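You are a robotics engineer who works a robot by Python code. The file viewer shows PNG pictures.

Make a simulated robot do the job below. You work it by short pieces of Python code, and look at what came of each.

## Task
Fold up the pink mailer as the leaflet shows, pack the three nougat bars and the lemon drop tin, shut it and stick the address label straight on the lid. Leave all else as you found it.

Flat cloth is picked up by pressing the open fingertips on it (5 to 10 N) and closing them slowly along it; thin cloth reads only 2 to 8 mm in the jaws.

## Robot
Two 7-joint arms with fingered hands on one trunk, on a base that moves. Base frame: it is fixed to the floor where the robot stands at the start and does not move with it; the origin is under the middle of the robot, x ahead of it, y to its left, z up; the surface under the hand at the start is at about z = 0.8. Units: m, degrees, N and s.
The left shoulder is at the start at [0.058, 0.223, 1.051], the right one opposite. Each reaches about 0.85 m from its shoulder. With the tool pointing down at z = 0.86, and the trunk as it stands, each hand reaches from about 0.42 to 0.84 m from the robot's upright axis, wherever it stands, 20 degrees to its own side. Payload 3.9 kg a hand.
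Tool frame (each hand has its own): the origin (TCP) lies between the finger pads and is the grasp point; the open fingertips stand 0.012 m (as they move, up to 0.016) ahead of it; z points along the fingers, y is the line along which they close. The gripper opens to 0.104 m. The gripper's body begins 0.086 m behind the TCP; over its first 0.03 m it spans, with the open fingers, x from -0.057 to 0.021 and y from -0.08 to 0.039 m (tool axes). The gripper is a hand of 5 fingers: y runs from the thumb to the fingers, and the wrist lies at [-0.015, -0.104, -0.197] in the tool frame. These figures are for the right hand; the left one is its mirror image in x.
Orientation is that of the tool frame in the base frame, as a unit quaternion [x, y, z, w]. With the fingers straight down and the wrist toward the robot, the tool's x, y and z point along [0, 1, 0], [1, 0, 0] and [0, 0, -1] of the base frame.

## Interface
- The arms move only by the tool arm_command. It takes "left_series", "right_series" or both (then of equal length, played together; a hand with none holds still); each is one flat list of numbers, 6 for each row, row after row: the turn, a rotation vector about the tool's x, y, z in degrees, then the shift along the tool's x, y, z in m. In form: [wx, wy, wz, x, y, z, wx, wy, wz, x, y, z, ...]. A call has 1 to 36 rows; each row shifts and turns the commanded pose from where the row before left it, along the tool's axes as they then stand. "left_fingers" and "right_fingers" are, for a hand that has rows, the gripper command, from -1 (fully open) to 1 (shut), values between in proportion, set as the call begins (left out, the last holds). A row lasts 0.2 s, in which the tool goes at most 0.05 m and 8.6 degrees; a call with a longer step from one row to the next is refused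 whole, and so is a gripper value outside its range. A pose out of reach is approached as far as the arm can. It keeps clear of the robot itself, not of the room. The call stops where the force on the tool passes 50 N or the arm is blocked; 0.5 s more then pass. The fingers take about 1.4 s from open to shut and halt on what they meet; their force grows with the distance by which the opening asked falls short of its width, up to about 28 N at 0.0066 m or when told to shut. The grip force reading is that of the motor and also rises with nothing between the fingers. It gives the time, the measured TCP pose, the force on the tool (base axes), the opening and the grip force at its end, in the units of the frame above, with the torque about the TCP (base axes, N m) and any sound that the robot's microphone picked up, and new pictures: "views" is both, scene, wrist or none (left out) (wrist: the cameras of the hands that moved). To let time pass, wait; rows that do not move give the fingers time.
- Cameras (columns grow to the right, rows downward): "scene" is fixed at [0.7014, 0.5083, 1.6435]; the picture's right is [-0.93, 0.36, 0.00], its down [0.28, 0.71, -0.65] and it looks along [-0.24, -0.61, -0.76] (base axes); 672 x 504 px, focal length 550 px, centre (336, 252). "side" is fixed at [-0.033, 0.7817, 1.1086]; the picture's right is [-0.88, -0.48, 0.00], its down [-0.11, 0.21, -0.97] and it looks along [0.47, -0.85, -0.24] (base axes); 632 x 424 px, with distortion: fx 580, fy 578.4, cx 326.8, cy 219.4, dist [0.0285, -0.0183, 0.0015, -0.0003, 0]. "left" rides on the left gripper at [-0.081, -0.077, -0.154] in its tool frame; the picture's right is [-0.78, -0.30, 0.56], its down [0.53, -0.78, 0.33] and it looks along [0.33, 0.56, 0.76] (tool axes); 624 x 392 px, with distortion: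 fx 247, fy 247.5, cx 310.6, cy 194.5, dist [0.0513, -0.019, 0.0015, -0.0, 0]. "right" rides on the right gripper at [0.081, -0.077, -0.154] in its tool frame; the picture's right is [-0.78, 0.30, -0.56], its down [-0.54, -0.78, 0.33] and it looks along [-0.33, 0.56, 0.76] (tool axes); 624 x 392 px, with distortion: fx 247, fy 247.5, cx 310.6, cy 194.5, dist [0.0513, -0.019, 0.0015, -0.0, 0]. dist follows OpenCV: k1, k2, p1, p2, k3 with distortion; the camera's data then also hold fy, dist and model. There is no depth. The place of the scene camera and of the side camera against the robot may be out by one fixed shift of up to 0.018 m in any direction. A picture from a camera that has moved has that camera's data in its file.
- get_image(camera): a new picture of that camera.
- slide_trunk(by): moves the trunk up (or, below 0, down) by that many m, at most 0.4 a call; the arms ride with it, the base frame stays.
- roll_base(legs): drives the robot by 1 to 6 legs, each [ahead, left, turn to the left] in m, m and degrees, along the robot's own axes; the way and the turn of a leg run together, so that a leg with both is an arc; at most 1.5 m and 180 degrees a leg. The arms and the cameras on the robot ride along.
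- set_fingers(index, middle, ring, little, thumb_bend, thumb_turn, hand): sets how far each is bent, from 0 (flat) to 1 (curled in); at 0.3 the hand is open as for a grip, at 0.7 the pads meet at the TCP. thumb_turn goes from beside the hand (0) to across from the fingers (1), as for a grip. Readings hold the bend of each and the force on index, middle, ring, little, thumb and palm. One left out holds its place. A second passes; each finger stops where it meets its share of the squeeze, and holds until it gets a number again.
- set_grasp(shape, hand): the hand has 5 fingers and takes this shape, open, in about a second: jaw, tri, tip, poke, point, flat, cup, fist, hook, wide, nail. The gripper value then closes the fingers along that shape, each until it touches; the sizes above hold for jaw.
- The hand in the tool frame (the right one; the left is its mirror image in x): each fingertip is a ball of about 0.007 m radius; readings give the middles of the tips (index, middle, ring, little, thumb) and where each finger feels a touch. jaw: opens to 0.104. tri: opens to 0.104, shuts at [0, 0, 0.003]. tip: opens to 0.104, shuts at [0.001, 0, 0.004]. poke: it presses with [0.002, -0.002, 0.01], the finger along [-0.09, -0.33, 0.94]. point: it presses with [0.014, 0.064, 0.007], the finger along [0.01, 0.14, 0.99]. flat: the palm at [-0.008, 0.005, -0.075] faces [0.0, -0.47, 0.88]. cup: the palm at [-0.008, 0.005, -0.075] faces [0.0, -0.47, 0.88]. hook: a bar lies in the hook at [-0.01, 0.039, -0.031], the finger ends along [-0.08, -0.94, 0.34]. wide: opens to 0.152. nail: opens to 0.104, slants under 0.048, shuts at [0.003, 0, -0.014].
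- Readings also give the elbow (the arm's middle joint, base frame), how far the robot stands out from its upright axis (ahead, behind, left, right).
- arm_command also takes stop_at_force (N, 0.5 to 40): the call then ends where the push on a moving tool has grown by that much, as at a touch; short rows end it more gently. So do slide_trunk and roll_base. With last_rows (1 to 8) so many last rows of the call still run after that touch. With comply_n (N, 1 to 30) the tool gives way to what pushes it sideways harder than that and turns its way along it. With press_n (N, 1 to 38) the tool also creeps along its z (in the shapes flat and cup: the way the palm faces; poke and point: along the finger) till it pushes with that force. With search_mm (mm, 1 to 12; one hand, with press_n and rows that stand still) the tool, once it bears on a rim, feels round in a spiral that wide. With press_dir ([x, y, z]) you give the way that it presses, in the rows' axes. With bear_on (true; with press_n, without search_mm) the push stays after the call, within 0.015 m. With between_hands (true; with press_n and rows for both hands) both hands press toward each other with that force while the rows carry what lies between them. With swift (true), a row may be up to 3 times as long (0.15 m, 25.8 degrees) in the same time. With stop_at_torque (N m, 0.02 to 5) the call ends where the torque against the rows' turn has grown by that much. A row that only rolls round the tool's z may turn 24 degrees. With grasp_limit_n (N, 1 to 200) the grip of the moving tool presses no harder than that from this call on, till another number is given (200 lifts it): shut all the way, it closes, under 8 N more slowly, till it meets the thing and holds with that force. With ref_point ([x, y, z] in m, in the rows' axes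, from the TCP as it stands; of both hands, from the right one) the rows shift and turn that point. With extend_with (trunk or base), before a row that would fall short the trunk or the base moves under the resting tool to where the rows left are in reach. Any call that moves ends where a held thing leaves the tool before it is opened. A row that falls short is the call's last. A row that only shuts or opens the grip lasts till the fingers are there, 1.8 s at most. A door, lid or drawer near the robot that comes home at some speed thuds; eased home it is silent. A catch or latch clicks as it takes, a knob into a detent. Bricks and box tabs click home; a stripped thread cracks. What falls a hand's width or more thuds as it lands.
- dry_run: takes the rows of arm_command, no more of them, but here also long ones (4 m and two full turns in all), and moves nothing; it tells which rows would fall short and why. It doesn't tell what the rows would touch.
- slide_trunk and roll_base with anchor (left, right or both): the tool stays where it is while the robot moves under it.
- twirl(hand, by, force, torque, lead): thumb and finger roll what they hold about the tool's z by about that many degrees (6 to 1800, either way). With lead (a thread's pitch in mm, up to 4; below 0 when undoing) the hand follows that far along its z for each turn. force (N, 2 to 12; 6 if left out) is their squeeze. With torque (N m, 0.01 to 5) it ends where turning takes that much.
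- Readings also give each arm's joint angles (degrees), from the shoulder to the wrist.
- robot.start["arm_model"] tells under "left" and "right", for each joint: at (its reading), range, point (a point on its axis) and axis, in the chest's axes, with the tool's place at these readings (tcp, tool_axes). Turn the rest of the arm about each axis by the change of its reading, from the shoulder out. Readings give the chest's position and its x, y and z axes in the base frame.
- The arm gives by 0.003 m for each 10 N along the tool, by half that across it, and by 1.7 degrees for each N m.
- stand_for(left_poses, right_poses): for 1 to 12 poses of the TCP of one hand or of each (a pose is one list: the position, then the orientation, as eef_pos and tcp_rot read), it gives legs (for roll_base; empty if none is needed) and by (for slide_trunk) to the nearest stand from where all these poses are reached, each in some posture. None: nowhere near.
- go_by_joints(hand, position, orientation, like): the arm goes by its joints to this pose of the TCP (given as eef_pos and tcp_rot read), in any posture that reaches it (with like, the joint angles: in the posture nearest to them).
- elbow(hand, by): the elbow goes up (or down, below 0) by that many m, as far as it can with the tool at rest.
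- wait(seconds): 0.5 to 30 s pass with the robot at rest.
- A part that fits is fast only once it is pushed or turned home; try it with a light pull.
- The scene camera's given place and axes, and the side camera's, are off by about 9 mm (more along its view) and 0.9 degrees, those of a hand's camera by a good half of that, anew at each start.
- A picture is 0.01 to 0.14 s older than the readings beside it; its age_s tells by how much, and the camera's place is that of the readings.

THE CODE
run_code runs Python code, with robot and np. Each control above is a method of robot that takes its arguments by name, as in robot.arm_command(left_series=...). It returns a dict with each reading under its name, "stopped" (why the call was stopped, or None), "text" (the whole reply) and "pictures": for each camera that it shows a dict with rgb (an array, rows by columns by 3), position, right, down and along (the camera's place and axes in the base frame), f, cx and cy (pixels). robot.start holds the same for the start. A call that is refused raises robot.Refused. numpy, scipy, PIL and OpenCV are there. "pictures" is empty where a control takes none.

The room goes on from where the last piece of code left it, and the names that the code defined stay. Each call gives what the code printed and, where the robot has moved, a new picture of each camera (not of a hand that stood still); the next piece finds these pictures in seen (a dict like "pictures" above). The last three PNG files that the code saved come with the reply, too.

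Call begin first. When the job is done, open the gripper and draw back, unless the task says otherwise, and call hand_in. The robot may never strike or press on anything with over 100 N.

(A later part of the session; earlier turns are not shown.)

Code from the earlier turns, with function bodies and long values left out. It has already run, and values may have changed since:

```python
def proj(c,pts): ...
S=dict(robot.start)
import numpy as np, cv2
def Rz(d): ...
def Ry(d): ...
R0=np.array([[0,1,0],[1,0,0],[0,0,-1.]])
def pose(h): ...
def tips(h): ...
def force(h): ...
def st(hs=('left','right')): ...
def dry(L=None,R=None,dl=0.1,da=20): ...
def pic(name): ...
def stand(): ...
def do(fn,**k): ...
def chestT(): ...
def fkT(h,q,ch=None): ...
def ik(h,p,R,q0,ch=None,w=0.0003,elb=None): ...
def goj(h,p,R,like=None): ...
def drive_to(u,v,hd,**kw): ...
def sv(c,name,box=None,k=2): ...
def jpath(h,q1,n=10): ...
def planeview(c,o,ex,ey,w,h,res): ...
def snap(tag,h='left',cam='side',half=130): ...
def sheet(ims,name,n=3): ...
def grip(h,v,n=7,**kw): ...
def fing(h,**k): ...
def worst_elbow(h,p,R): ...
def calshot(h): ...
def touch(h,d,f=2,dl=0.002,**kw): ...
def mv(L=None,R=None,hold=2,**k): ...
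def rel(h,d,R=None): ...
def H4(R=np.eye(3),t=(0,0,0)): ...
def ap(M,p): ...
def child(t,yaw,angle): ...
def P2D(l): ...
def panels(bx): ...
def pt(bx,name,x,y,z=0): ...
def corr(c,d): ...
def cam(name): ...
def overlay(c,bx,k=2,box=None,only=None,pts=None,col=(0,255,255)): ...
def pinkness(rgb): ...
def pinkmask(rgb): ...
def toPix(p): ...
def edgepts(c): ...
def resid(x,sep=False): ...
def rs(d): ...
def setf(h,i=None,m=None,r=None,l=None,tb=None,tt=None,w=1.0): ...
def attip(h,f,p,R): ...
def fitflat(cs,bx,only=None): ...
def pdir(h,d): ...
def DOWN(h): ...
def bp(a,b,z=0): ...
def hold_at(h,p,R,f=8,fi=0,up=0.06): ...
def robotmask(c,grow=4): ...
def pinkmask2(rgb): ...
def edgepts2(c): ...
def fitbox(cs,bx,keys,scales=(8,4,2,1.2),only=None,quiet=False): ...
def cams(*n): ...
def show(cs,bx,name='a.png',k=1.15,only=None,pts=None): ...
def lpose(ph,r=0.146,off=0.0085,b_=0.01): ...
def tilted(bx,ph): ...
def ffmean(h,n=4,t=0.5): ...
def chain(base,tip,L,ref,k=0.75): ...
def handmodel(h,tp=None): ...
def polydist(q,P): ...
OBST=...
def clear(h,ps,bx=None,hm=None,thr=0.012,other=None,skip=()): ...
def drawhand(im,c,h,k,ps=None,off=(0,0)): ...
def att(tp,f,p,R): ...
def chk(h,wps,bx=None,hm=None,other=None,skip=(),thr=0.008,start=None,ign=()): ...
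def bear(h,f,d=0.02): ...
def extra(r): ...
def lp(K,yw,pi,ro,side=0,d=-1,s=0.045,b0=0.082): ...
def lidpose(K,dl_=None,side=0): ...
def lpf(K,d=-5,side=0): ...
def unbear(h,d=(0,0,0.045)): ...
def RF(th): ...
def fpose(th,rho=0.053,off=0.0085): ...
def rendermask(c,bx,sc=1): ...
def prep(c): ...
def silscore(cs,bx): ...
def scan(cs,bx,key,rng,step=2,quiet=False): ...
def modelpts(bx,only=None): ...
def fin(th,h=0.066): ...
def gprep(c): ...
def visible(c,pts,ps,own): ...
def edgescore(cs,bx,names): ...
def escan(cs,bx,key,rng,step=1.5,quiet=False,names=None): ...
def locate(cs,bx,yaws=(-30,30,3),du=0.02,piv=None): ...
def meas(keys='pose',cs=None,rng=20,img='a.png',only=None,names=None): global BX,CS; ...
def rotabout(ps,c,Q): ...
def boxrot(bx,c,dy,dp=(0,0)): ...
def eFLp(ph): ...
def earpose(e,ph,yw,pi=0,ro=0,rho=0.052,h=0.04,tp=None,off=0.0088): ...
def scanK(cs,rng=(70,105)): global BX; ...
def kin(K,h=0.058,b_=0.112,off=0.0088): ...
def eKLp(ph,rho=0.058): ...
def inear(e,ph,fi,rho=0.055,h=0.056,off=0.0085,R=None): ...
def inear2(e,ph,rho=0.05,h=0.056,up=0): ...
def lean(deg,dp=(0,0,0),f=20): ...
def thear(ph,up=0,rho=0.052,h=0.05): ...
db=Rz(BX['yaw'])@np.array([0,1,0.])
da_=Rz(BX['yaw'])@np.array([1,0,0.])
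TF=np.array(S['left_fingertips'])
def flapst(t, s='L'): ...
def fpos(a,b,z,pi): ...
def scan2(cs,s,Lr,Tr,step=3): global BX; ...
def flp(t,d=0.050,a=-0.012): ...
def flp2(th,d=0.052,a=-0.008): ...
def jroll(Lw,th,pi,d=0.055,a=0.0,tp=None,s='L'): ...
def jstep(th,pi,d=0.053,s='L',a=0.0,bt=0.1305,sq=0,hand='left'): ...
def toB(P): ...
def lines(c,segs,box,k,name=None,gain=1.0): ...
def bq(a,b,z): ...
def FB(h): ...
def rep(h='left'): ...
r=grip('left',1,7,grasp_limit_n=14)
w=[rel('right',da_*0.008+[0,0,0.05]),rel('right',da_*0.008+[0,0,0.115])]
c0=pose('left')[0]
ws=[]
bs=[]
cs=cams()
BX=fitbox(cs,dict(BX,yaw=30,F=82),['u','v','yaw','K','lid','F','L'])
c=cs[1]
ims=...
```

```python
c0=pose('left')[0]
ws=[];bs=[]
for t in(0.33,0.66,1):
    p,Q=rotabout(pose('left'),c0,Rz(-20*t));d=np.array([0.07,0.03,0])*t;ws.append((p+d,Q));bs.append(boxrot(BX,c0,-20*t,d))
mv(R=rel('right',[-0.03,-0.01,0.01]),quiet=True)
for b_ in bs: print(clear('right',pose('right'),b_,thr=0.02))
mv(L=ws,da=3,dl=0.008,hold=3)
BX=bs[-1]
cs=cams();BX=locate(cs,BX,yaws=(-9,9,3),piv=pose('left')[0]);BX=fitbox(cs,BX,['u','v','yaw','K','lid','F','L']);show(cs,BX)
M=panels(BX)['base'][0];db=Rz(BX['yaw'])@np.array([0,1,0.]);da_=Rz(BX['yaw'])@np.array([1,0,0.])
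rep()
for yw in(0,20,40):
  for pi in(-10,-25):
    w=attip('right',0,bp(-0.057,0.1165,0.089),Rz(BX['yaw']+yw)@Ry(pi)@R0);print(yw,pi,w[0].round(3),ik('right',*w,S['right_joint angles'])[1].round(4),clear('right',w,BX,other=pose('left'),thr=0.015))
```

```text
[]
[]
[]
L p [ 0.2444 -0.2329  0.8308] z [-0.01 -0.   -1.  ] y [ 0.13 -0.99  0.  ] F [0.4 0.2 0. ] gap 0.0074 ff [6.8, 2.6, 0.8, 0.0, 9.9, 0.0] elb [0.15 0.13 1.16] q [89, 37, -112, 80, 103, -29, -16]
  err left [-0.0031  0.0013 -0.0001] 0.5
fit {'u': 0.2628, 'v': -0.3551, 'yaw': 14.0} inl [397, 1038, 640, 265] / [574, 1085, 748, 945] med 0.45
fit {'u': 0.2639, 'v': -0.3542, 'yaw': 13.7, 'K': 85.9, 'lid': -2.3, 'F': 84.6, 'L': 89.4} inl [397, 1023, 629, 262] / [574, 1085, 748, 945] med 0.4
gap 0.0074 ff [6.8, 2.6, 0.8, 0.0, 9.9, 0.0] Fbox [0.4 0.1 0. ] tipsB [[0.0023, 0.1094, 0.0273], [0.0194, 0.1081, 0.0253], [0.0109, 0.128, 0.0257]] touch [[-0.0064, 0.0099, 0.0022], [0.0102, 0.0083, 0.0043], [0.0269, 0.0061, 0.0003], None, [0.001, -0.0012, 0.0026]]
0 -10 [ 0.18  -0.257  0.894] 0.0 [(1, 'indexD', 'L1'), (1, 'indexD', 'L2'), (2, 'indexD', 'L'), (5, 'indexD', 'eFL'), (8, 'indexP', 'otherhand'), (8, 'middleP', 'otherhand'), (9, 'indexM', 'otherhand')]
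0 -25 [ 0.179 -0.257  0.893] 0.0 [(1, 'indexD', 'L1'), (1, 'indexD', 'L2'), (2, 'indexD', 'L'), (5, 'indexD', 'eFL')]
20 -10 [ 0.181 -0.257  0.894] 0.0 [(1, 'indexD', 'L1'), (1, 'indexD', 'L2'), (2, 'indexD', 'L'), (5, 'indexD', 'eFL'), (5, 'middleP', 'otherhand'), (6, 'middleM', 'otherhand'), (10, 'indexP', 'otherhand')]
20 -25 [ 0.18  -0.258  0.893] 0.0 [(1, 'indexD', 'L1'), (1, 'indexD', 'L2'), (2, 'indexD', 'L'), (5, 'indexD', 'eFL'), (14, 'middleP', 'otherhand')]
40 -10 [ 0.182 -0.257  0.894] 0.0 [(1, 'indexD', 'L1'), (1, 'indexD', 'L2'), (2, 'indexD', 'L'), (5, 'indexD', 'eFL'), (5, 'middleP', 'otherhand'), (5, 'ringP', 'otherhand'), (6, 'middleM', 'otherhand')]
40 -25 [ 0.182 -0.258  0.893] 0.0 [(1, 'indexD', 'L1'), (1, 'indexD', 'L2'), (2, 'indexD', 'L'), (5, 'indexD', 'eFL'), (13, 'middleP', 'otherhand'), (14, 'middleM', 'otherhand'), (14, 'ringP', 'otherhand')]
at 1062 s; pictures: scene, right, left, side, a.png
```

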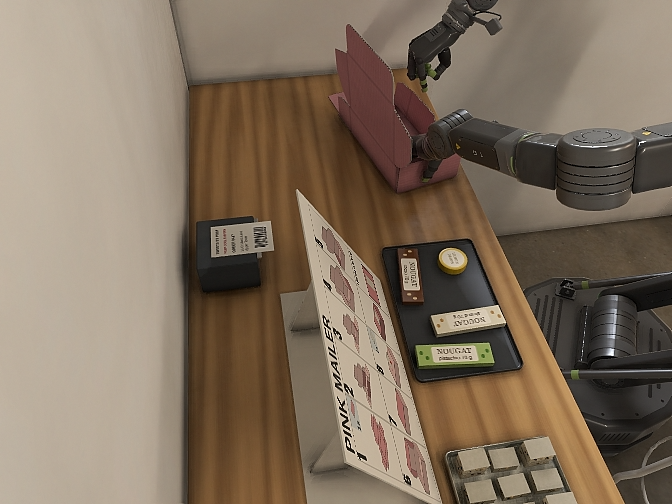

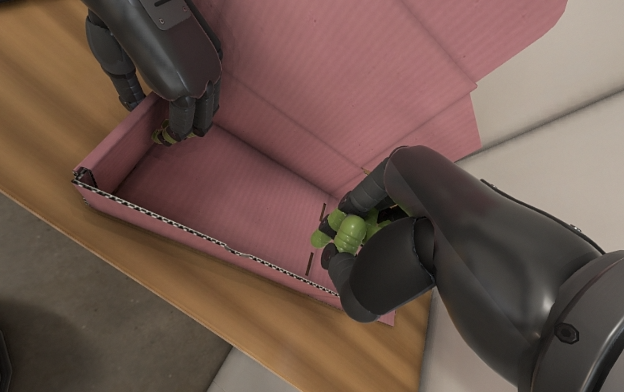

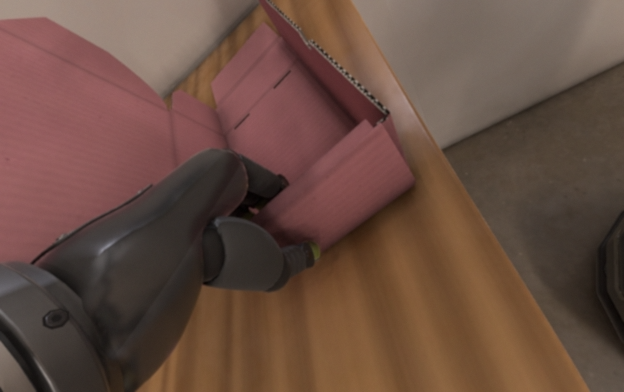

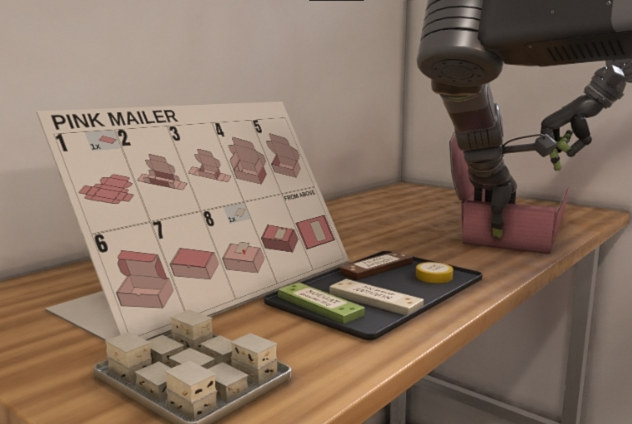

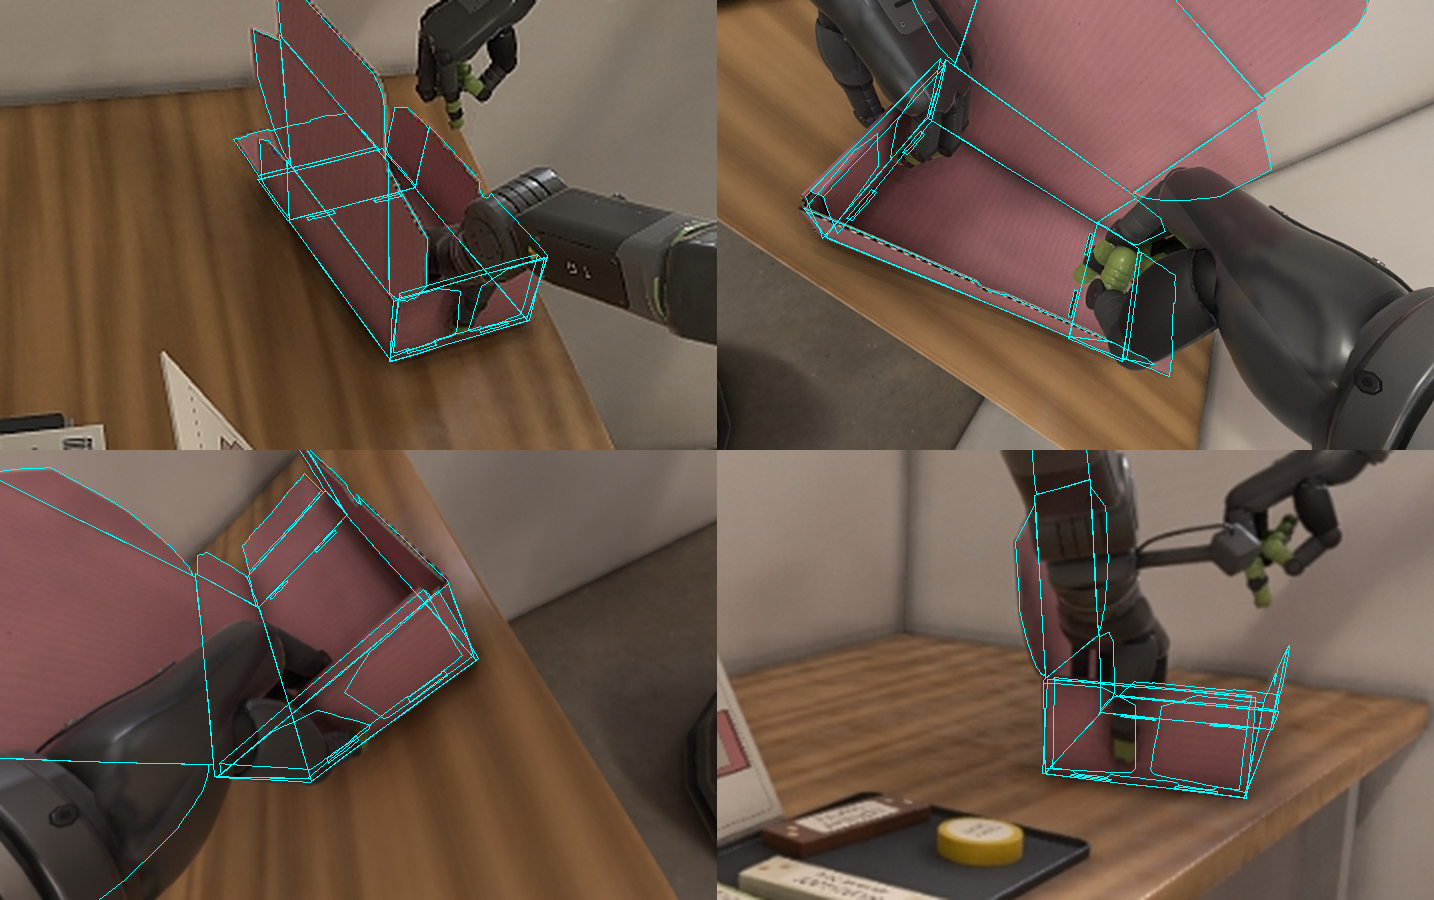

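```python
RP=Rz(BX['yaw']+2)@Ry(-22)@R0
w=[attip('right',0,bp(-0.075,0.03,0.135),RP),attip('right',0,bp(-0.06,0.1165,0.125),RP),attip('right',0,bp(-0.055,0.1165,0.096),RP)]
if chk('right',w,BX,other=pose('left'),thr=0.005):
    mv(R=w,dl=0.02)
    cs=cams();BX=fitbox(cs,BX,['u','v','yaw','L']);M=panels(BX)['base'][0];print(toB(tips('right')[0]))
    ims=[]
    for c in cs:
        q=proj(c,[tips('right')[0]])[0];k=6 if c['name'] in('scene','side') else 3.5;hw,hh=360/k,230/k
        ims.append(overlay(c,BX,k=k,box=(int(q[0]-hw),int(q[1]-hh),int(q[0]+hw),int(q[1]+hh)),pts=[tips('right')[0],tips('right')[0]-[0,0,0.014]],only=['L1']))
    sheet(ims,'a.png',2)
```

```text
chk right ok
R p [ 0.1837 -0.2576  0.9005] z [ 0.36  0.1  -0.93] y [0.89 0.25 0.38] F [ 0.5 -0.6 -0.3] gap 0.0 ff [0.0, 0.0, 0.1, 0.1, 0.0, 0.0] elb [-0.16 -0.48  1.23] q [104, 12, -130, 97, 2, -27, 115]
  err right [ 0.0022 -0.0006  0.0002] 0.3
fit {'u': 0.2599, 'v': -0.3542, 'yaw': 12.2, 'L': 90.0} inl [398, 947, 441, 224] / [573, 1129, 589, 921] med 0.47
[[-0.05222429  0.11307322  0.09623955]]
at 1065 s; pictures: scene, right, side, a.png
```

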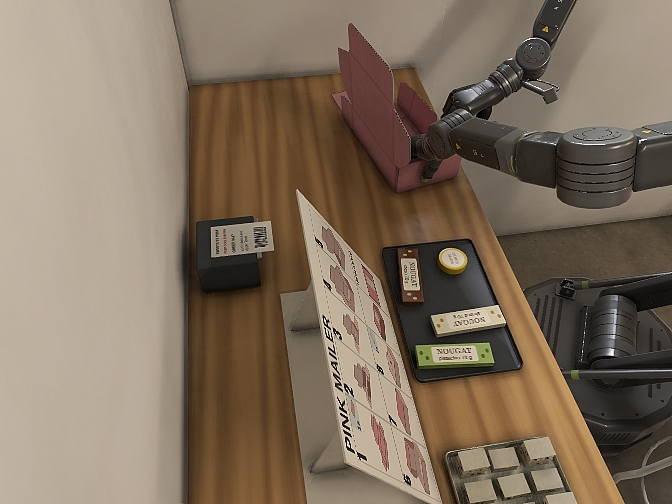

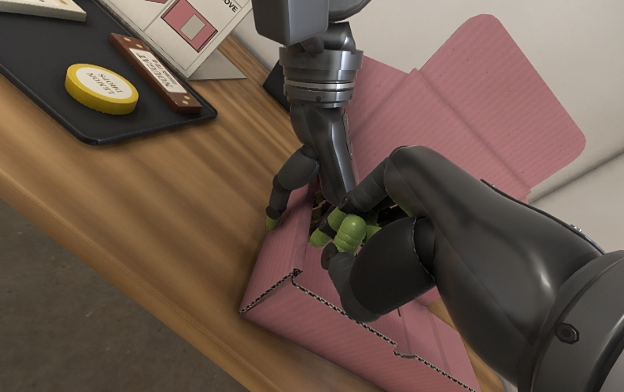

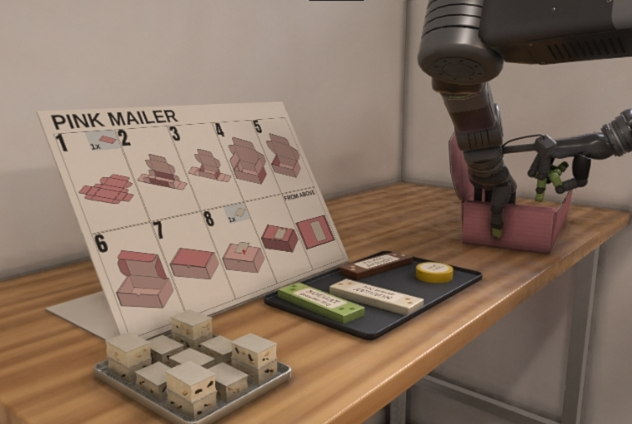

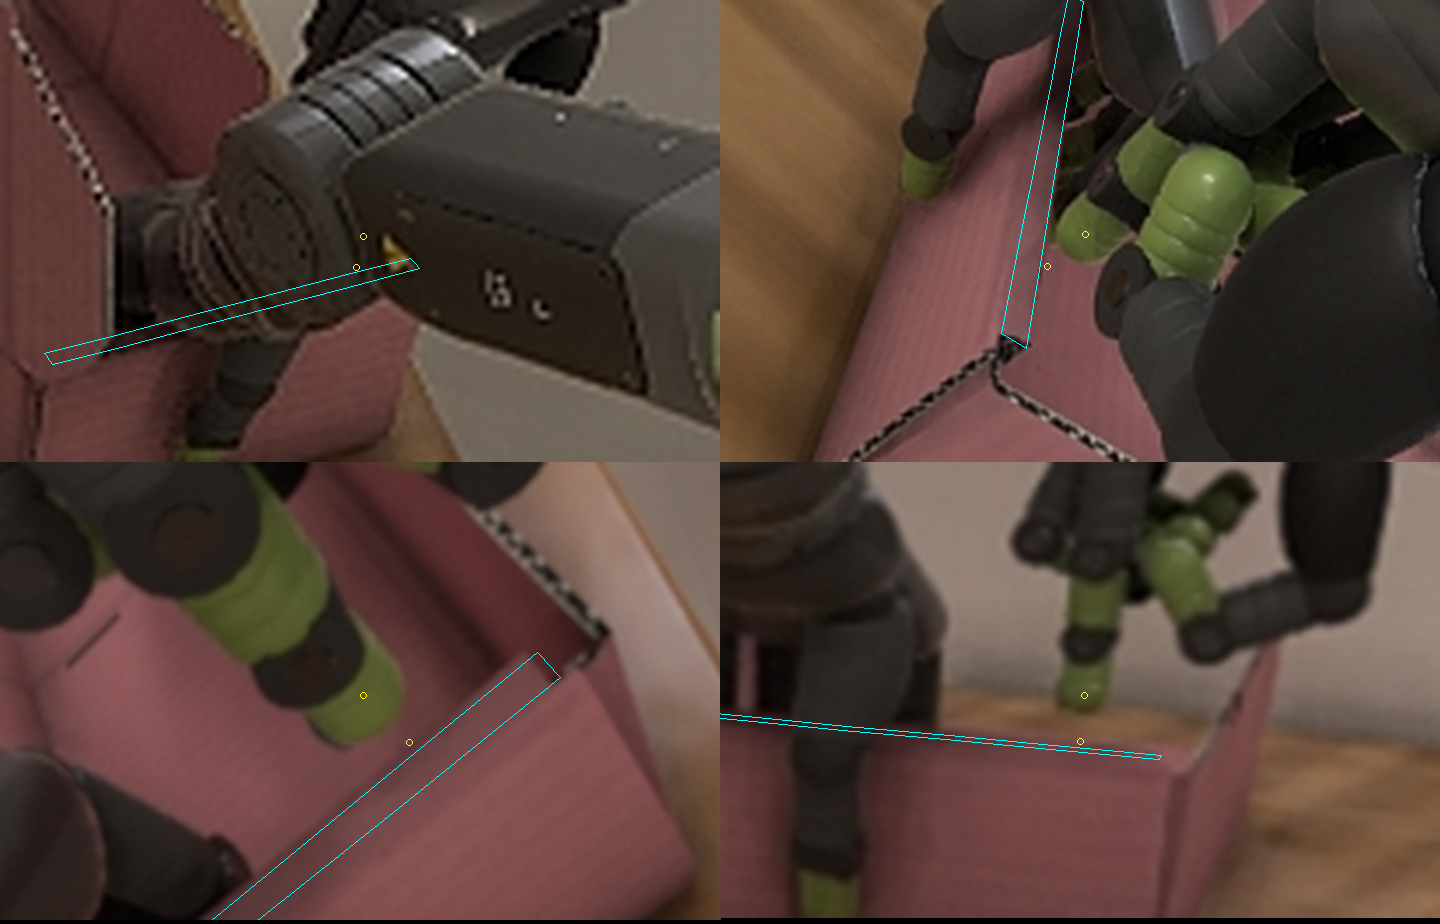

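```python
mv(R=rel('right',db*0.0035),quiet=True)
grip('left',1,3,grasp_limit_n=8)
touch('right',[0,0,-0.016],2,0.001)
for f in(5,12,20,28):
    r=mv(R=rel('right',[0,0,0]),hold=5,press_n=f,press_dir=DOWN('right'),bear_on=True,quiet=True)
    print(f,'tip',toB(tips('right')[0]).round(4),'F',FB('right'),'touch',S['right_touch'][0],'| left',S['left_finger forces'],FB('left'))
cs=cams();ims=[]
for c in cs[1:3]:
    q=proj(c,[tips('right')[0]])[0];k=4;hw,hh=360/k,330/k
    ims.append(overlay(c,None,k=k,box=(int(q[0]-hw),int(q[1]-hh),int(q[0]+hw),int(q[1]+hh))))
sheet(ims,'a.png',2)
```

```text
STOPPED stopped in row 12 (right hand): the force on the tool changed by as much as was asked; the commanded pose now lies on the row's line, as far along as the tool got
5 tip [[-0.0543  0.1173  0.0881]] F [-2.7  0.4  5.6] touch [-0.0016, 0.0035, 0.0099] | left [3.7, 2.1, 0.7, 0.0, 6.0, 0.0] [ 1.4 -0.1 -0.5]
12 tip [[-0.0518  0.1169  0.0869]] F [-2.3  0.5 11.8] touch [-0.0016, 0.0039, 0.0099] | left [3.8, 1.9, 1.0, 0.0, 5.7, 0.1] [ 1.7 -1.1 -1.3]
  >> heard: click, click
20 tip [[-0.0525  0.1163  0.0855]] F [-1.2 -0.1 20.4] touch [0.0, 0.002, 0.0097] | left [3.9, 2.1, 1.2, 0.0, 5.9, 0.0] [ 1.7 -1.2 -2.1]
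28 tip [[-0.055   0.1167  0.0848]] F [-4.5  0.7 28.1] touch [-0.0009, 0.0039, 0.0095] | left [4.0, 2.3, 1.3, 0.0, 5.2, 0.0] [ 2.4 -2.1 -3.6]
at 1075 s; pictures: scene, right, side, a.png
```

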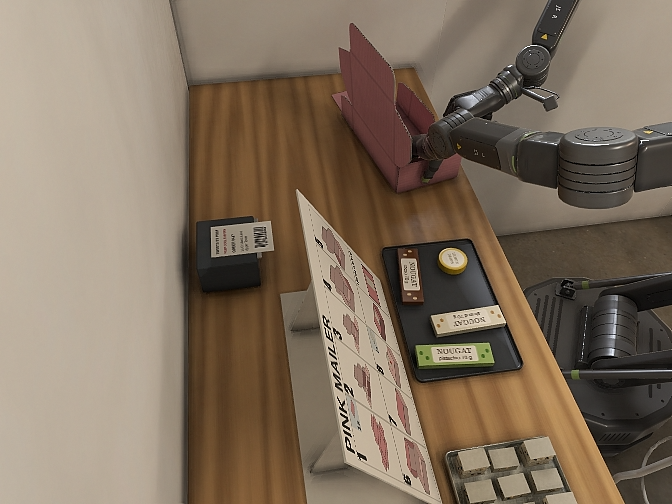

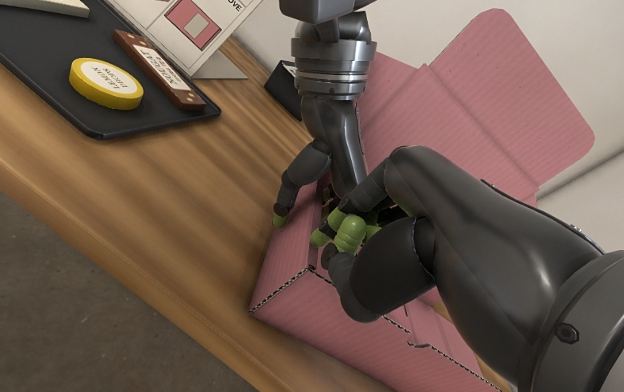

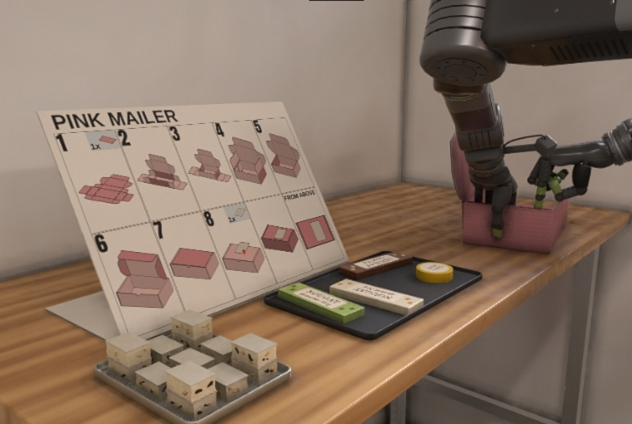

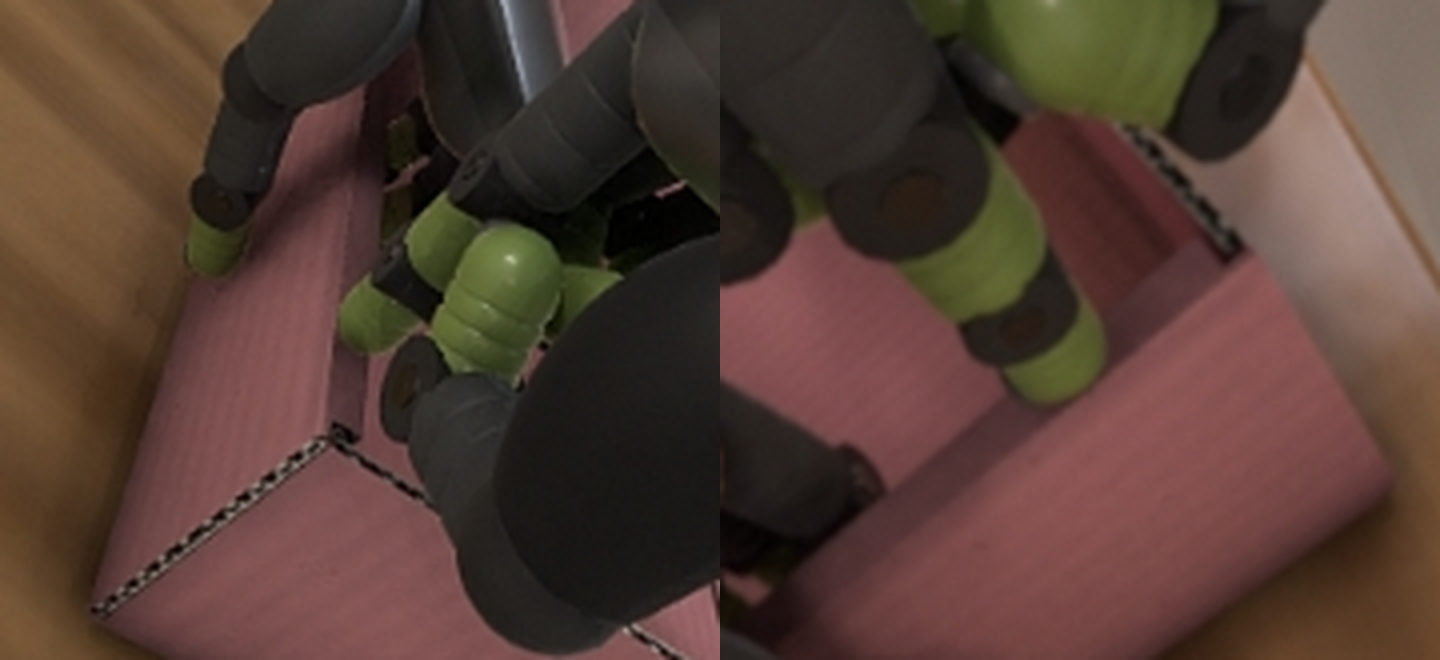

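```python
mv(R=rel('right',[0,0,0.05]),dl=0.01,quiet=True)
for v in(0.6,0.3):
    r=grip('left',v,5);extra(r);print(v,S['left_finger forces'])
mv(L=rel('left',[0,0,0.085]),dl=0.012,quiet=True)
mv(L=rel('left',db*0.10-da_*0.03+[0,0,0.01]),R=rel('right',-db*0.09+[0,0,0.0]),quiet=True)
BX.update(F=90,K=88)
cs=cams();BX=fitbox(cs,BX,['u','v','yaw','K','lid','F','L']);show(cs,BX,only=[]);st()
```

```text
0.6 [0.1, 0.1, 0.0, 0.1, 0.0, 0.0]
0.3 [0.1, 0.1, 0.1, 0.1, 0.0, 0.0]
fit {'u': 0.2606, 'v': -0.3536, 'yaw': 12.3, 'K': 83.9, 'lid': 1.9, 'F': 90.0, 'L': 89.6} inl [382, 1122, 517, 253] / [609, 1163, 538, 999] med 0.33
L p [ 0.1912 -0.1462  0.9277] z [-0.01 -0.   -1.  ] y [ 0.13 -0.99  0.  ] F [-0.2 -0.5  0.6] gap 0.0371 ff [0.0, 0.0, 0.0, 0.1, 0.0, 0.0] elb [0.12 0.24 1.22] q [105, 56, -118, 108, 95, -35, -4]
R p [ 0.2047 -0.3412  0.9217] z [ 0.36  0.1  -0.93] y [0.89 0.25 0.38] F [-0.6 -0.1 -0.2] gap 0.0 ff [0.1, 0.0, 0.1, 0.0, 0.1, 0.0] elb [-0.19 -0.51  1.23] q [103, 20, -128, 88, 6, -12, 105]
at 1084 s; pictures: scene, right, left, side, a.png
```

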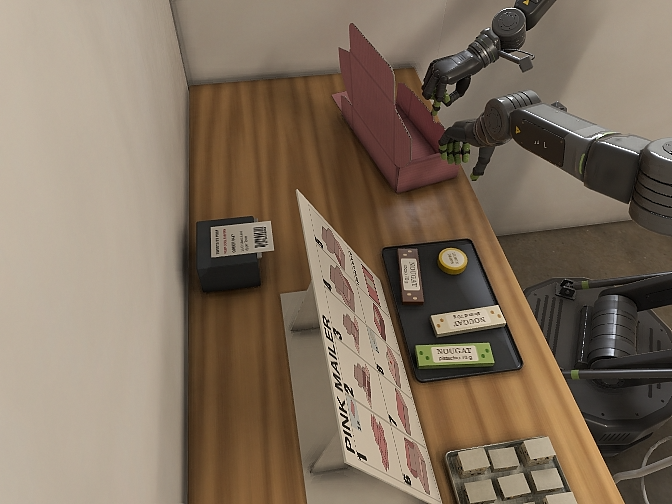

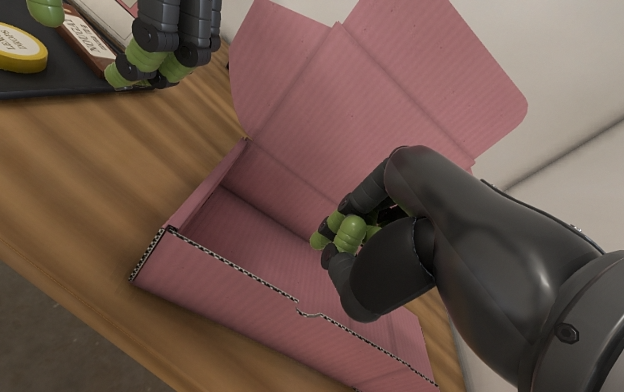

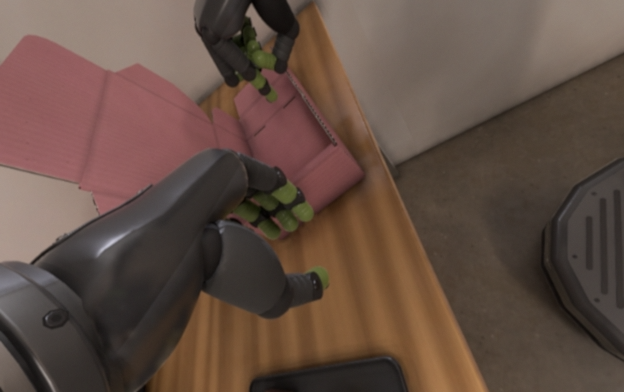

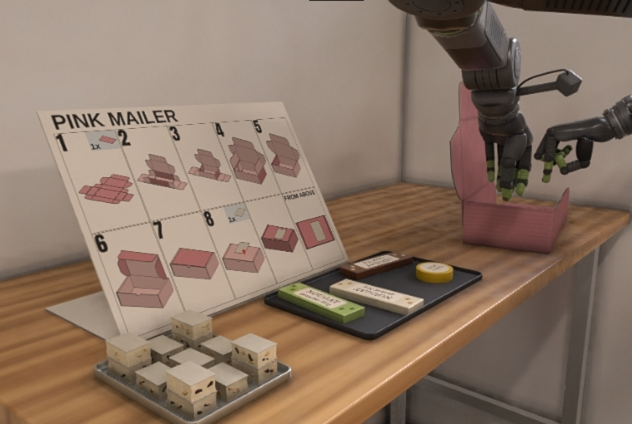

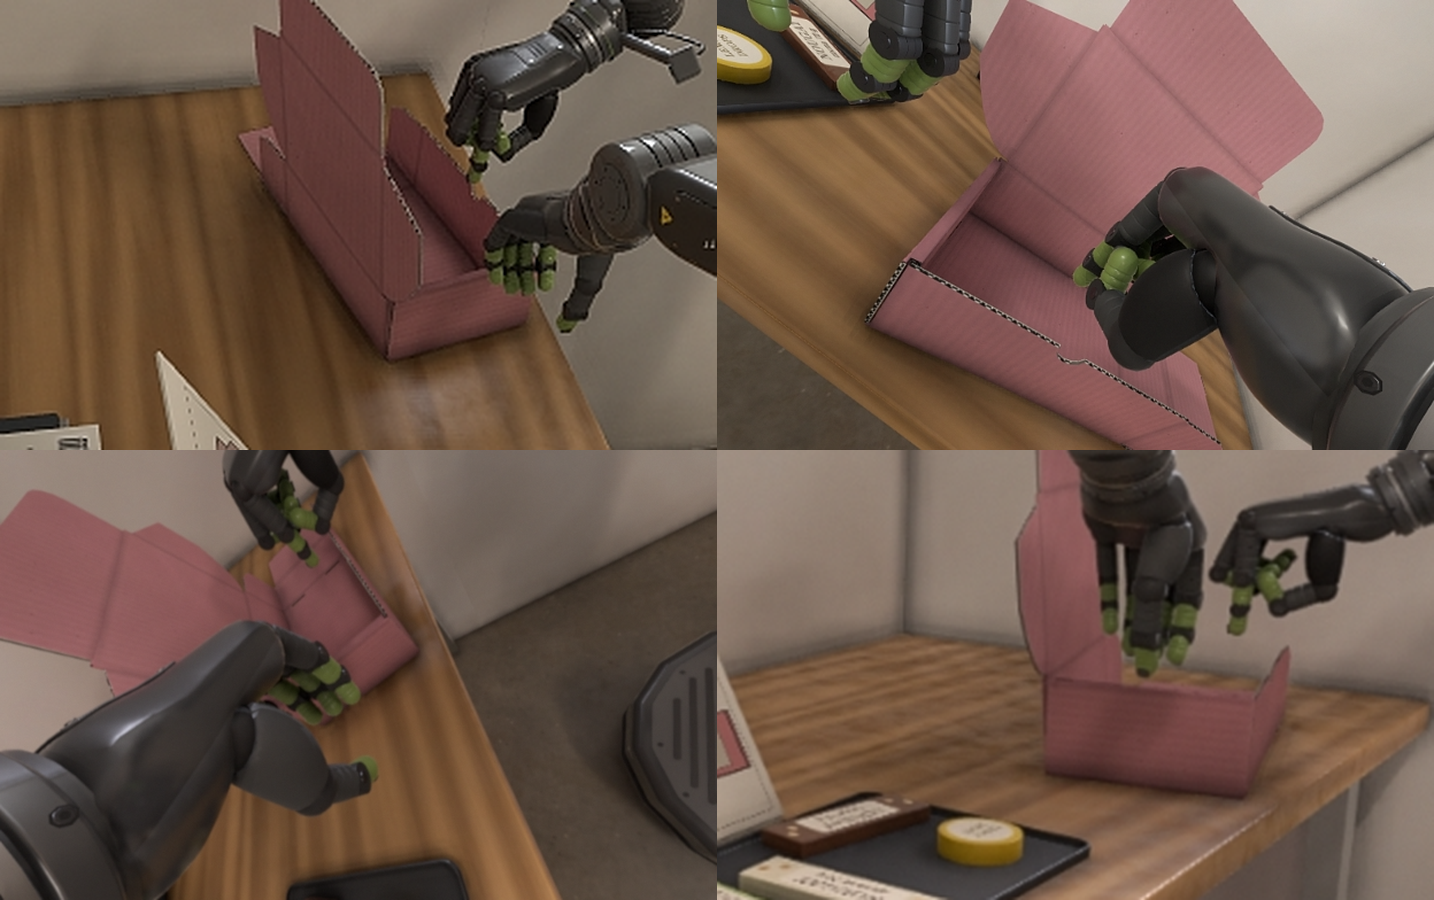

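```python
BX.update(eFL=90,eKL=90,L=90,K=85,lid=1)
M=panels(BX)['base'][0];db=Rz(BX['yaw'])@np.array([0,1,0.]);da_=Rz(BX['yaw'])@np.array([1,0,0.])
wr=[(np.array([0.10,-0.41,0.94]),Rz(5)@Ry(-10)@R0),(np.array([-0.03,-0.45,0.90]),R0)]
chk('right',wr,BX,other=pose('left'));print(worst_elbow('right',*wr[-1]))
mv(R=wr)
Rg=Rz(BX['yaw']-9)@R0
P=bp(-0.0775,0.037,0.05)
w=[(bp(-0.08,0.12,0.125),Rz(-40)@R0),(P+[0,0,0.065],Rg),(P,Rg)]
ok=chk('left',w,BX,other=pose('right'))
r=dry(L=w)
if ok and 'fall short' not in r['text']:
    mv(L=w[:2],quiet=True);mv(L=w[2],dl=0.015)
    r=grip('left',1,9,grasp_limit_n=22);extra(r);st(['left'])
    cs=cams();BX=locate(cs,BX,yaws=(-9,9,3),piv=pose('left')[0]);BX=fitbox(cs,BX,['u','v','yaw','K','lid','F']);show(cs,BX)
```

```text
chk right ok
(np.float64(-0.593), np.float64(0.345))
R p [-0.0294 -0.453   0.8999] z [-0. -0. -1.] y [ 1.  0. -0.] F [ 0.5 -0.1  0.9] gap 0.0 ff [0.0, 0.0, 0.0, 0.1, 0.1, 0.0] elb [-0.35 -0.57  1.29] q [123, 47, -147, 121, 48, -26, 68]
  err right [ 0.0006 -0.003  -0.0001] 0.3
chk left ok
every row is in reach
left fingertips at the last pose, as now bent (base frame): [[0.138, -0.367, 0.847], [0.142, -0.35, 0.847], [0.144, -0.334, 0.851], [0.147, -0.318, 0.863], [0.088, -0.353, 0.848]]
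L p [ 0.1762 -0.3363  0.8505] z [ 0.  0. -1.] y [1.   0.06 0.  ] F [0.7 0.3 0.3] gap 0.0371 ff [0.0, 0.1, 0.1, 0.1, 0.0, 0.1] elb [ 0.11 -0.05  1.16] q [90, 5, -112, 76, 57, -81, 115]
  err left [-0.0008 -0.0024 -0.001 ] 0.2
L p [ 0.1764 -0.3363  0.8509] z [ 0.  0. -1.] y [1.   0.06 0.  ] F [-0.4  0.1  0.8] gap 0.0001 ff [12.8, 4.9, 2.7, 0.0, 20.5, 0.0] elb [ 0.11 -0.05  1.16] q [90, 5, -112, 76, 57, -81, 115]
fit {'u': 0.2594, 'v': -0.3547, 'yaw': 12.6} inl [452, 318, 1023, 289] / [669, 329, 1348, 1075] med 0.46
fit {'u': 0.2594, 'v': -0.3545, 'yaw': 12.6, 'K': 87.0, 'lid': -2.7, 'F': 89.8} inl [451, 318, 1017, 289] / [669, 329, 1348, 1075] med 0.41
at 1095 s; pictures: scene, right, left, side, a.png
```

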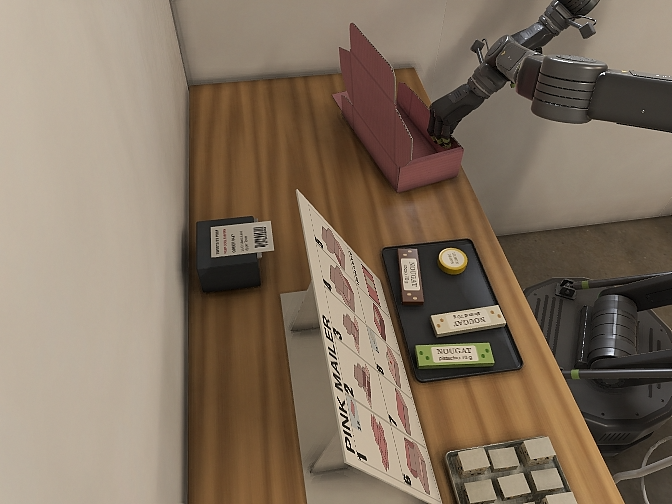

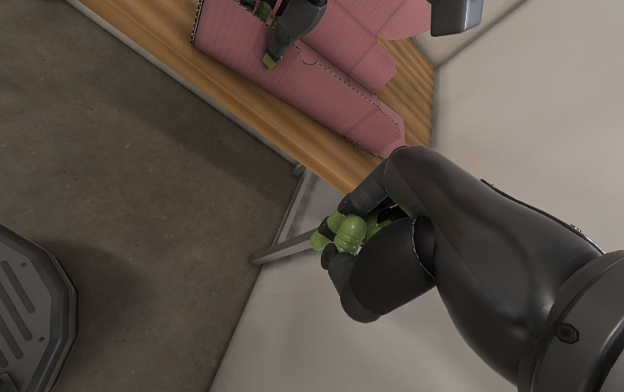

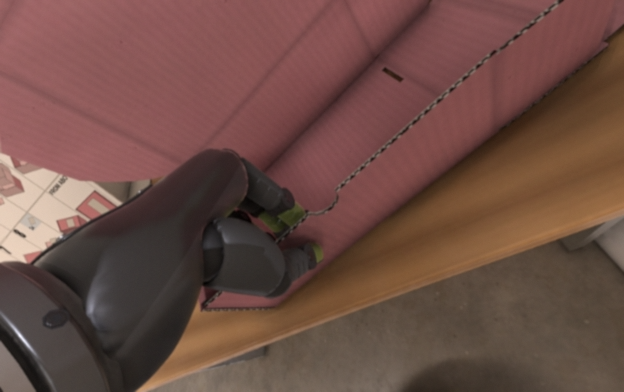

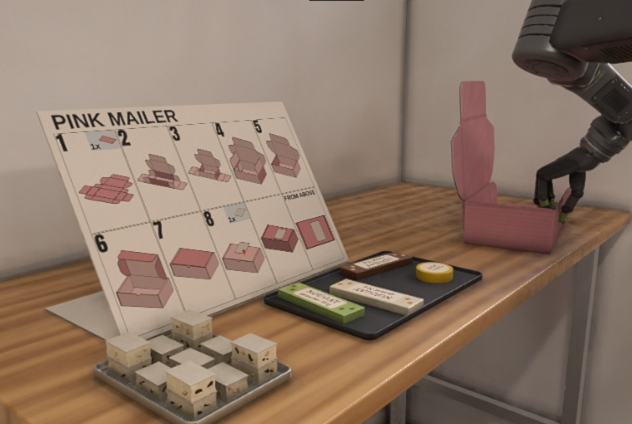

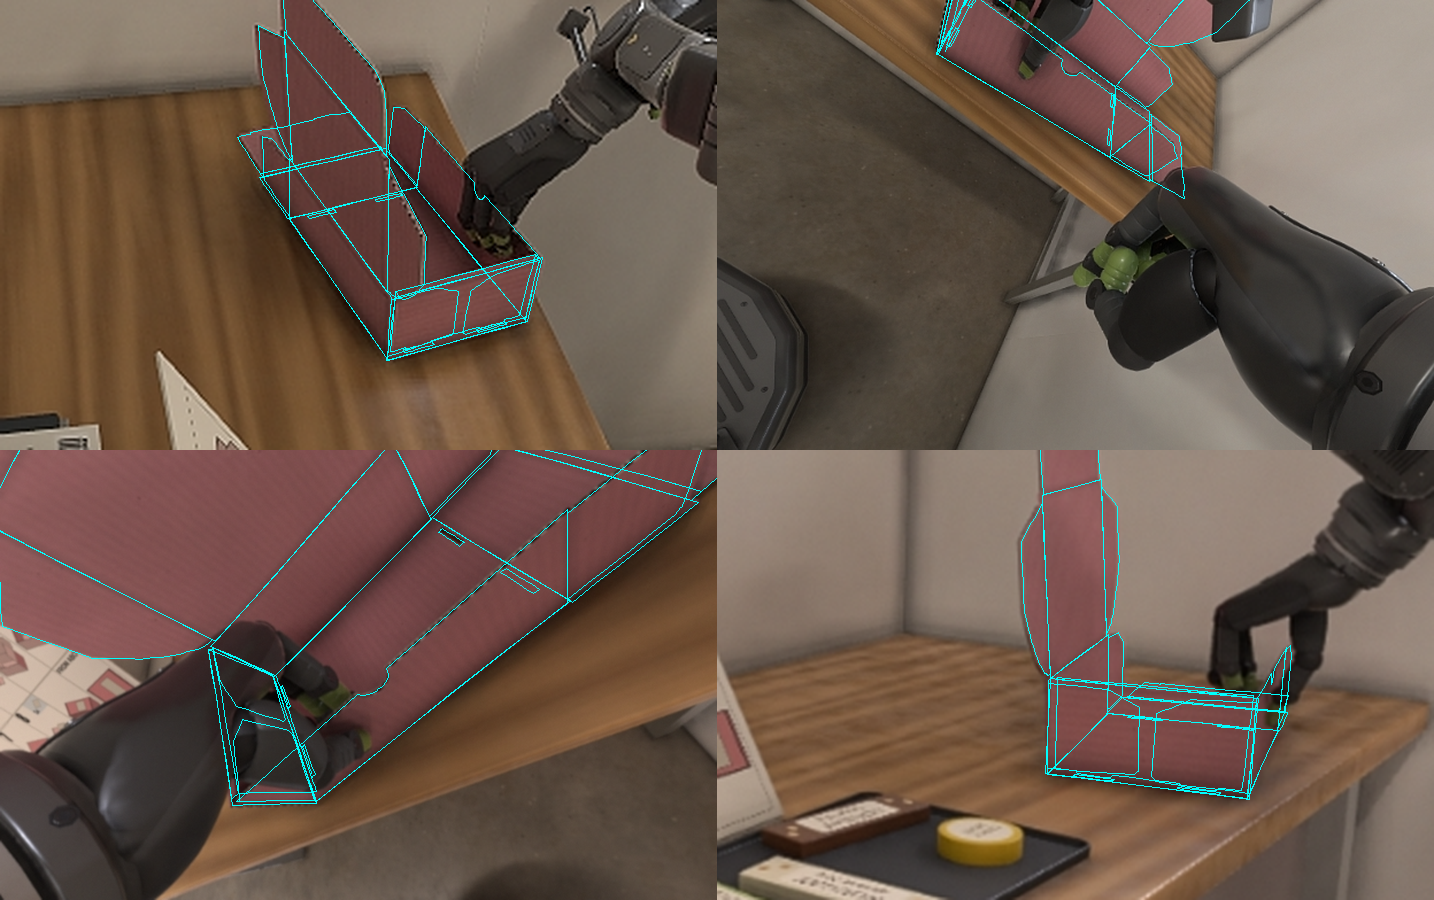

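```python
MIR=np.array([-1,1,1])
TPR=np.array([[-0.0122,0.098,-0.026],[0.0097,-0.0073,-0.0567],[0.0254,-0.0093,-0.0617],[0.0369,-0.0097,-0.0669],[-0.0186,0.0331,-0.029]])*MIR
TFR=TF*MIR
def eFRp(ph): return earpose('eFR',ph,-np.interp(ph,[0,130],[-38,-72]),pi=5,h=0.031,rho=0.055,tp=TPR)
def eKRp(ph): return earpose('eKR',ph,-np.interp(ph,[0,60,130],[-102,-98,-78]),pi=np.interp(ph,[0,50,90],[12,10,6]),h=np.interp(ph,[0,50,90],[0.018,0.018,0.022]),rho=0.054,tp=TPR)
def frp(t,d=0.050,a=-0.012):
    b_=flapst(t,'R');pi=np.interp(t,[0,30,90,170],[-23,-20,-5,12])
    return att(TFR,1,pt(b_,'R2',d,a,-0.0085),Rz(BX['yaw']+90)@Ry(pi)@R0)
B0=dict(BX)
for u,v,yw in((0.31,-0.29,-80),(0.31,-0.27,-90),(0.33,-0.27,-80)):
    BX=dict(B0,u=u,v=v,yaw=yw);print(u,v,yw)
    for nm,w in(('FR0',eFRp(0)),('FR120',eFRp(120)),('KR0',eKRp(-8)),('KR120',eKRp(120)),('f0',frp(0,0.0)),('f00',frp(0,0.1)),('f90',frp(90)),('f170',frp(170))):
        q,e,ea,pts=ik('right',*w,S['right_joint angles']);print('  ',nm,w[0].round(3),round(e,3),worst_elbow('right',*w),q.round(0))
BX=B0
```

```text
0.31 -0.29 -80
   FR0 [ 0.042 -0.177  0.815] 0.0 (np.float64(-0.414), np.float64(0.427)) [  99.  -11. -125.  102.   61.  -73.  136.]
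   FR120 [ 0.108 -0.276  0.815] 0.0 (np.float64(-0.492), np.float64(0.453)) [ 100.    6. -129.   96.   52.  -45.   94.]
   KR0 [ 0.069 -0.462  0.814] 0.0 (np.float64(-0.56), np.float64(0.505)) [  92.   33. -118.   81.   98.  -38.   -8.]
   KR120 [ 0.117 -0.348  0.811] 0.0 (np.float64(-0.522), np.float64(0.478)) [ 102.   12. -136.   89.   63.  -27.   69.]
   f0 [ 0.013 -0.318  0.735] 0.0 (np.float64(-0.556), np.float64(0.404)) [  66.   40. -119.  108.  -32.  -38.  107.]
   f00 [-0.085 -0.336  0.735] 0.0 (np.float64(-0.578), np.float64(0.356)) [  69.   50. -134.  119.  -49.  -45.  117.]
   f90 [ 0.086 -0.305  0.911] 0.0 (np.float64(-0.552), np.float64(0.39)) [ 111.   23. -128.  111.   45.  -32.   79.]
   f170 [ 0.136 -0.297  0.899] 0.0 (np.float64(-0.495), np.float64(0.491)) [ 105.   11. -120.   85.   90.  -42.   36.]
0.31 -0.27 -90
   FR0 [ 0.065 -0.112  0.815] 0.0 (np.float64(-0.335), np.float64(0.485)) [  89.  -20. -117.   87.   64.  -86.  136.]
   FR120 [ 0.114 -0.221  0.815] 0.0 (np.float64(-0.446), np.float64(0.465)) [  99.   -3. -127.   93.   56.  -55.  106.]
   KR0 [ 0.043 -0.398  0.814] 0.0 (np.float64(-0.562), np.float64(0.447)) [ 106.   24. -139.   97.   79.  -24.   38.]
   KR120 [ 0.11  -0.294  0.811] 0.0 (np.float64(-0.499), np.float64(0.461)) [ 100.    8. -130.   94.   55.  -41.   89.]
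   f0 [ 0.013 -0.246  0.735] 0.0 (np.float64(-0.513), np.float64(0.389)) [  68.   23. -128.  111.  -22.  -66.  112.]
   f00 [-0.087 -0.246  0.735] 0.0 (np.float64(-0.532), np.float64(0.335)) [  62.   31. -135.  123.  -35.  -76.  112.]
   f90 [ 0.087 -0.246  0.911] 0.0 (np.float64(-0.517), np.float64(0.38)) [ 109.   13. -123.  113.   43.  -49.   96.]
   f170 [ 0.137 -0.246  0.899] 0.0 (np.float64(-0.467), np.float64(0.486)) [ 108.    3. -122.   87.   85.  -45.   59.]
0.33 -0.27 -80
   FR0 [ 0.062 -0.157  0.815] 0.0 (np.float64(-0.391), np.float64(0.451)) [  99.  -15. -125.   96.   64.  -72.  133.]
   FR120 [ 0.128 -0.256  0.815] 0.0 (np.float64(-0.471), np.float64(0.472)) [  99.    2. -129.   90.   56.  -44.   92.]
   KR0 [ 0.089 -0.442  0.814] 0.0 (np.float64(-0.548), np.float64(0.513)) [  91.   29. -117.   79.   98.  -38.   -6.]
   KR120 [ 0.137 -0.328  0.811] 0.0 (np.float64(-0.504), np.float64(0.493)) [ 101.    9. -134.   85.   67.  -28.   66.]
   f0 [ 0.033 -0.298  0.735] 0.0 (np.float64(-0.544), np.float64(0.412)) [  66.   35. -119.  106.  -29.  -40.  105.]
   f00 [-0.065 -0.316  0.735] 0.0 (np.float64(-0.571), np.float64(0.36)) [  67.   46. -131.  118.  -43.  -47.  113.]
   f90 [ 0.106 -0.285  0.911] 0.0 (np.float64(-0.537), np.float64(0.406)) [ 110.   18. -127.  107.   47.  -32.   79.]
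   f170 [ 0.156 -0.277  0.899] 0.0 (np.float64(-0.473), np.float64(0.509)) [ 103.    7. -118.   80.   91.  -44.   35.]
at 1095 s; pictures: none, as the robot has not moved
```

```python
def carry(h,u,v,yaw,n=6,lag=0,doit=True,z=0):
    global BX
    c0=bp(0,0);dy=yaw-BX['yaw'];d=np.array([u-BX['u'],v-BX['v'],0]);ws=[];bs=[]
    for t in np.arange(1,n+1)/n:
        p,Q=rotabout(pose(h),c0,Rz(dy*t));Q=Rz(lag*t)@Q;ws.append((p+d*t+[0,0,z],Q));bs.append(boxrot(BX,c0,dy*t,d*t))
    oh='left' if h=='right' else 'right'
    ok=chk(h,ws,None,other=pose(oh))
    for b_ in bs:
        x=clear(oh,pose(oh),b_,thr=0.015)
        W=np.concatenate([ap(M_,P_) for M_,P_ in panels(b_).values()])
        for n_,(lo,hi) in OBST.items():
            if n_!='table':
                e=np.linalg.norm(np.maximum(np.maximum(np.array(lo)-W,W-np.array(hi)),0),axis=1).min()
                if e<0.015:x.append((round(e,3),n_))
        if x: print('box',round(b_['yaw']),x);ok=False
    r=dry(**{h[0].upper():ws})
    if ok and doit and 'fall short' not in r['text']:
        mv(**{h[0].upper():ws},da=3,dl=0.008,hold=3);BX=bs[-1]
        cs=cams();BX=locate(cs,BX,yaws=(-9,10,3),piv=pose(h)[0]);BX=fitbox(cs,BX,['u','v','yaw','K','lid','F']);show(cs,BX);frame()
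    return ok
def frame():
    global M,db,da_
    M=panels(BX)['base'][0];db=Rz(BX['yaw'])@np.array([0,1,0.]);da_=Rz(BX['yaw'])@np.array([1,0,0.])
carry('left',0.32,-0.29,-78,n=8,lag=-3)
```

```text
chk left ok
every row is in reach
left fingertips at the last pose, as now bent (base frame): [[0.288, -0.266, 0.846], [0.305, -0.268, 0.846], [0.322, -0.269, 0.85], [0.338, -0.273, 0.862], [0.295, -0.255, 0.848]]
L p [ 0.3395 -0.2062  0.8506] z [-0. -0. -1.] y [-0. -1.  0.] F [ 0.9 -0.3  1.3] gap 0.0001 ff [17.1, 4.0, 0.8, 0.0, 21.6, 0.0] elb [0.14 0.11 1.12] q [81, 32, -96, 50, 122, -50, -57]
fit {'u': 0.326, 'v': -0.2888, 'yaw': -75.3} inl [407, 205, 1010, 439] / [581, 205, 1256, 1208] med 0.42
fit {'u': 0.3254, 'v': -0.289, 'yaw': -75.2, 'K': 89.9, 'lid': -6.9, 'F': 89.7} inl [407, 205, 1002, 425] / [581, 205, 1256, 1208] med 0.41
at 1103 s; pictures: scene, left, side, a.png
```

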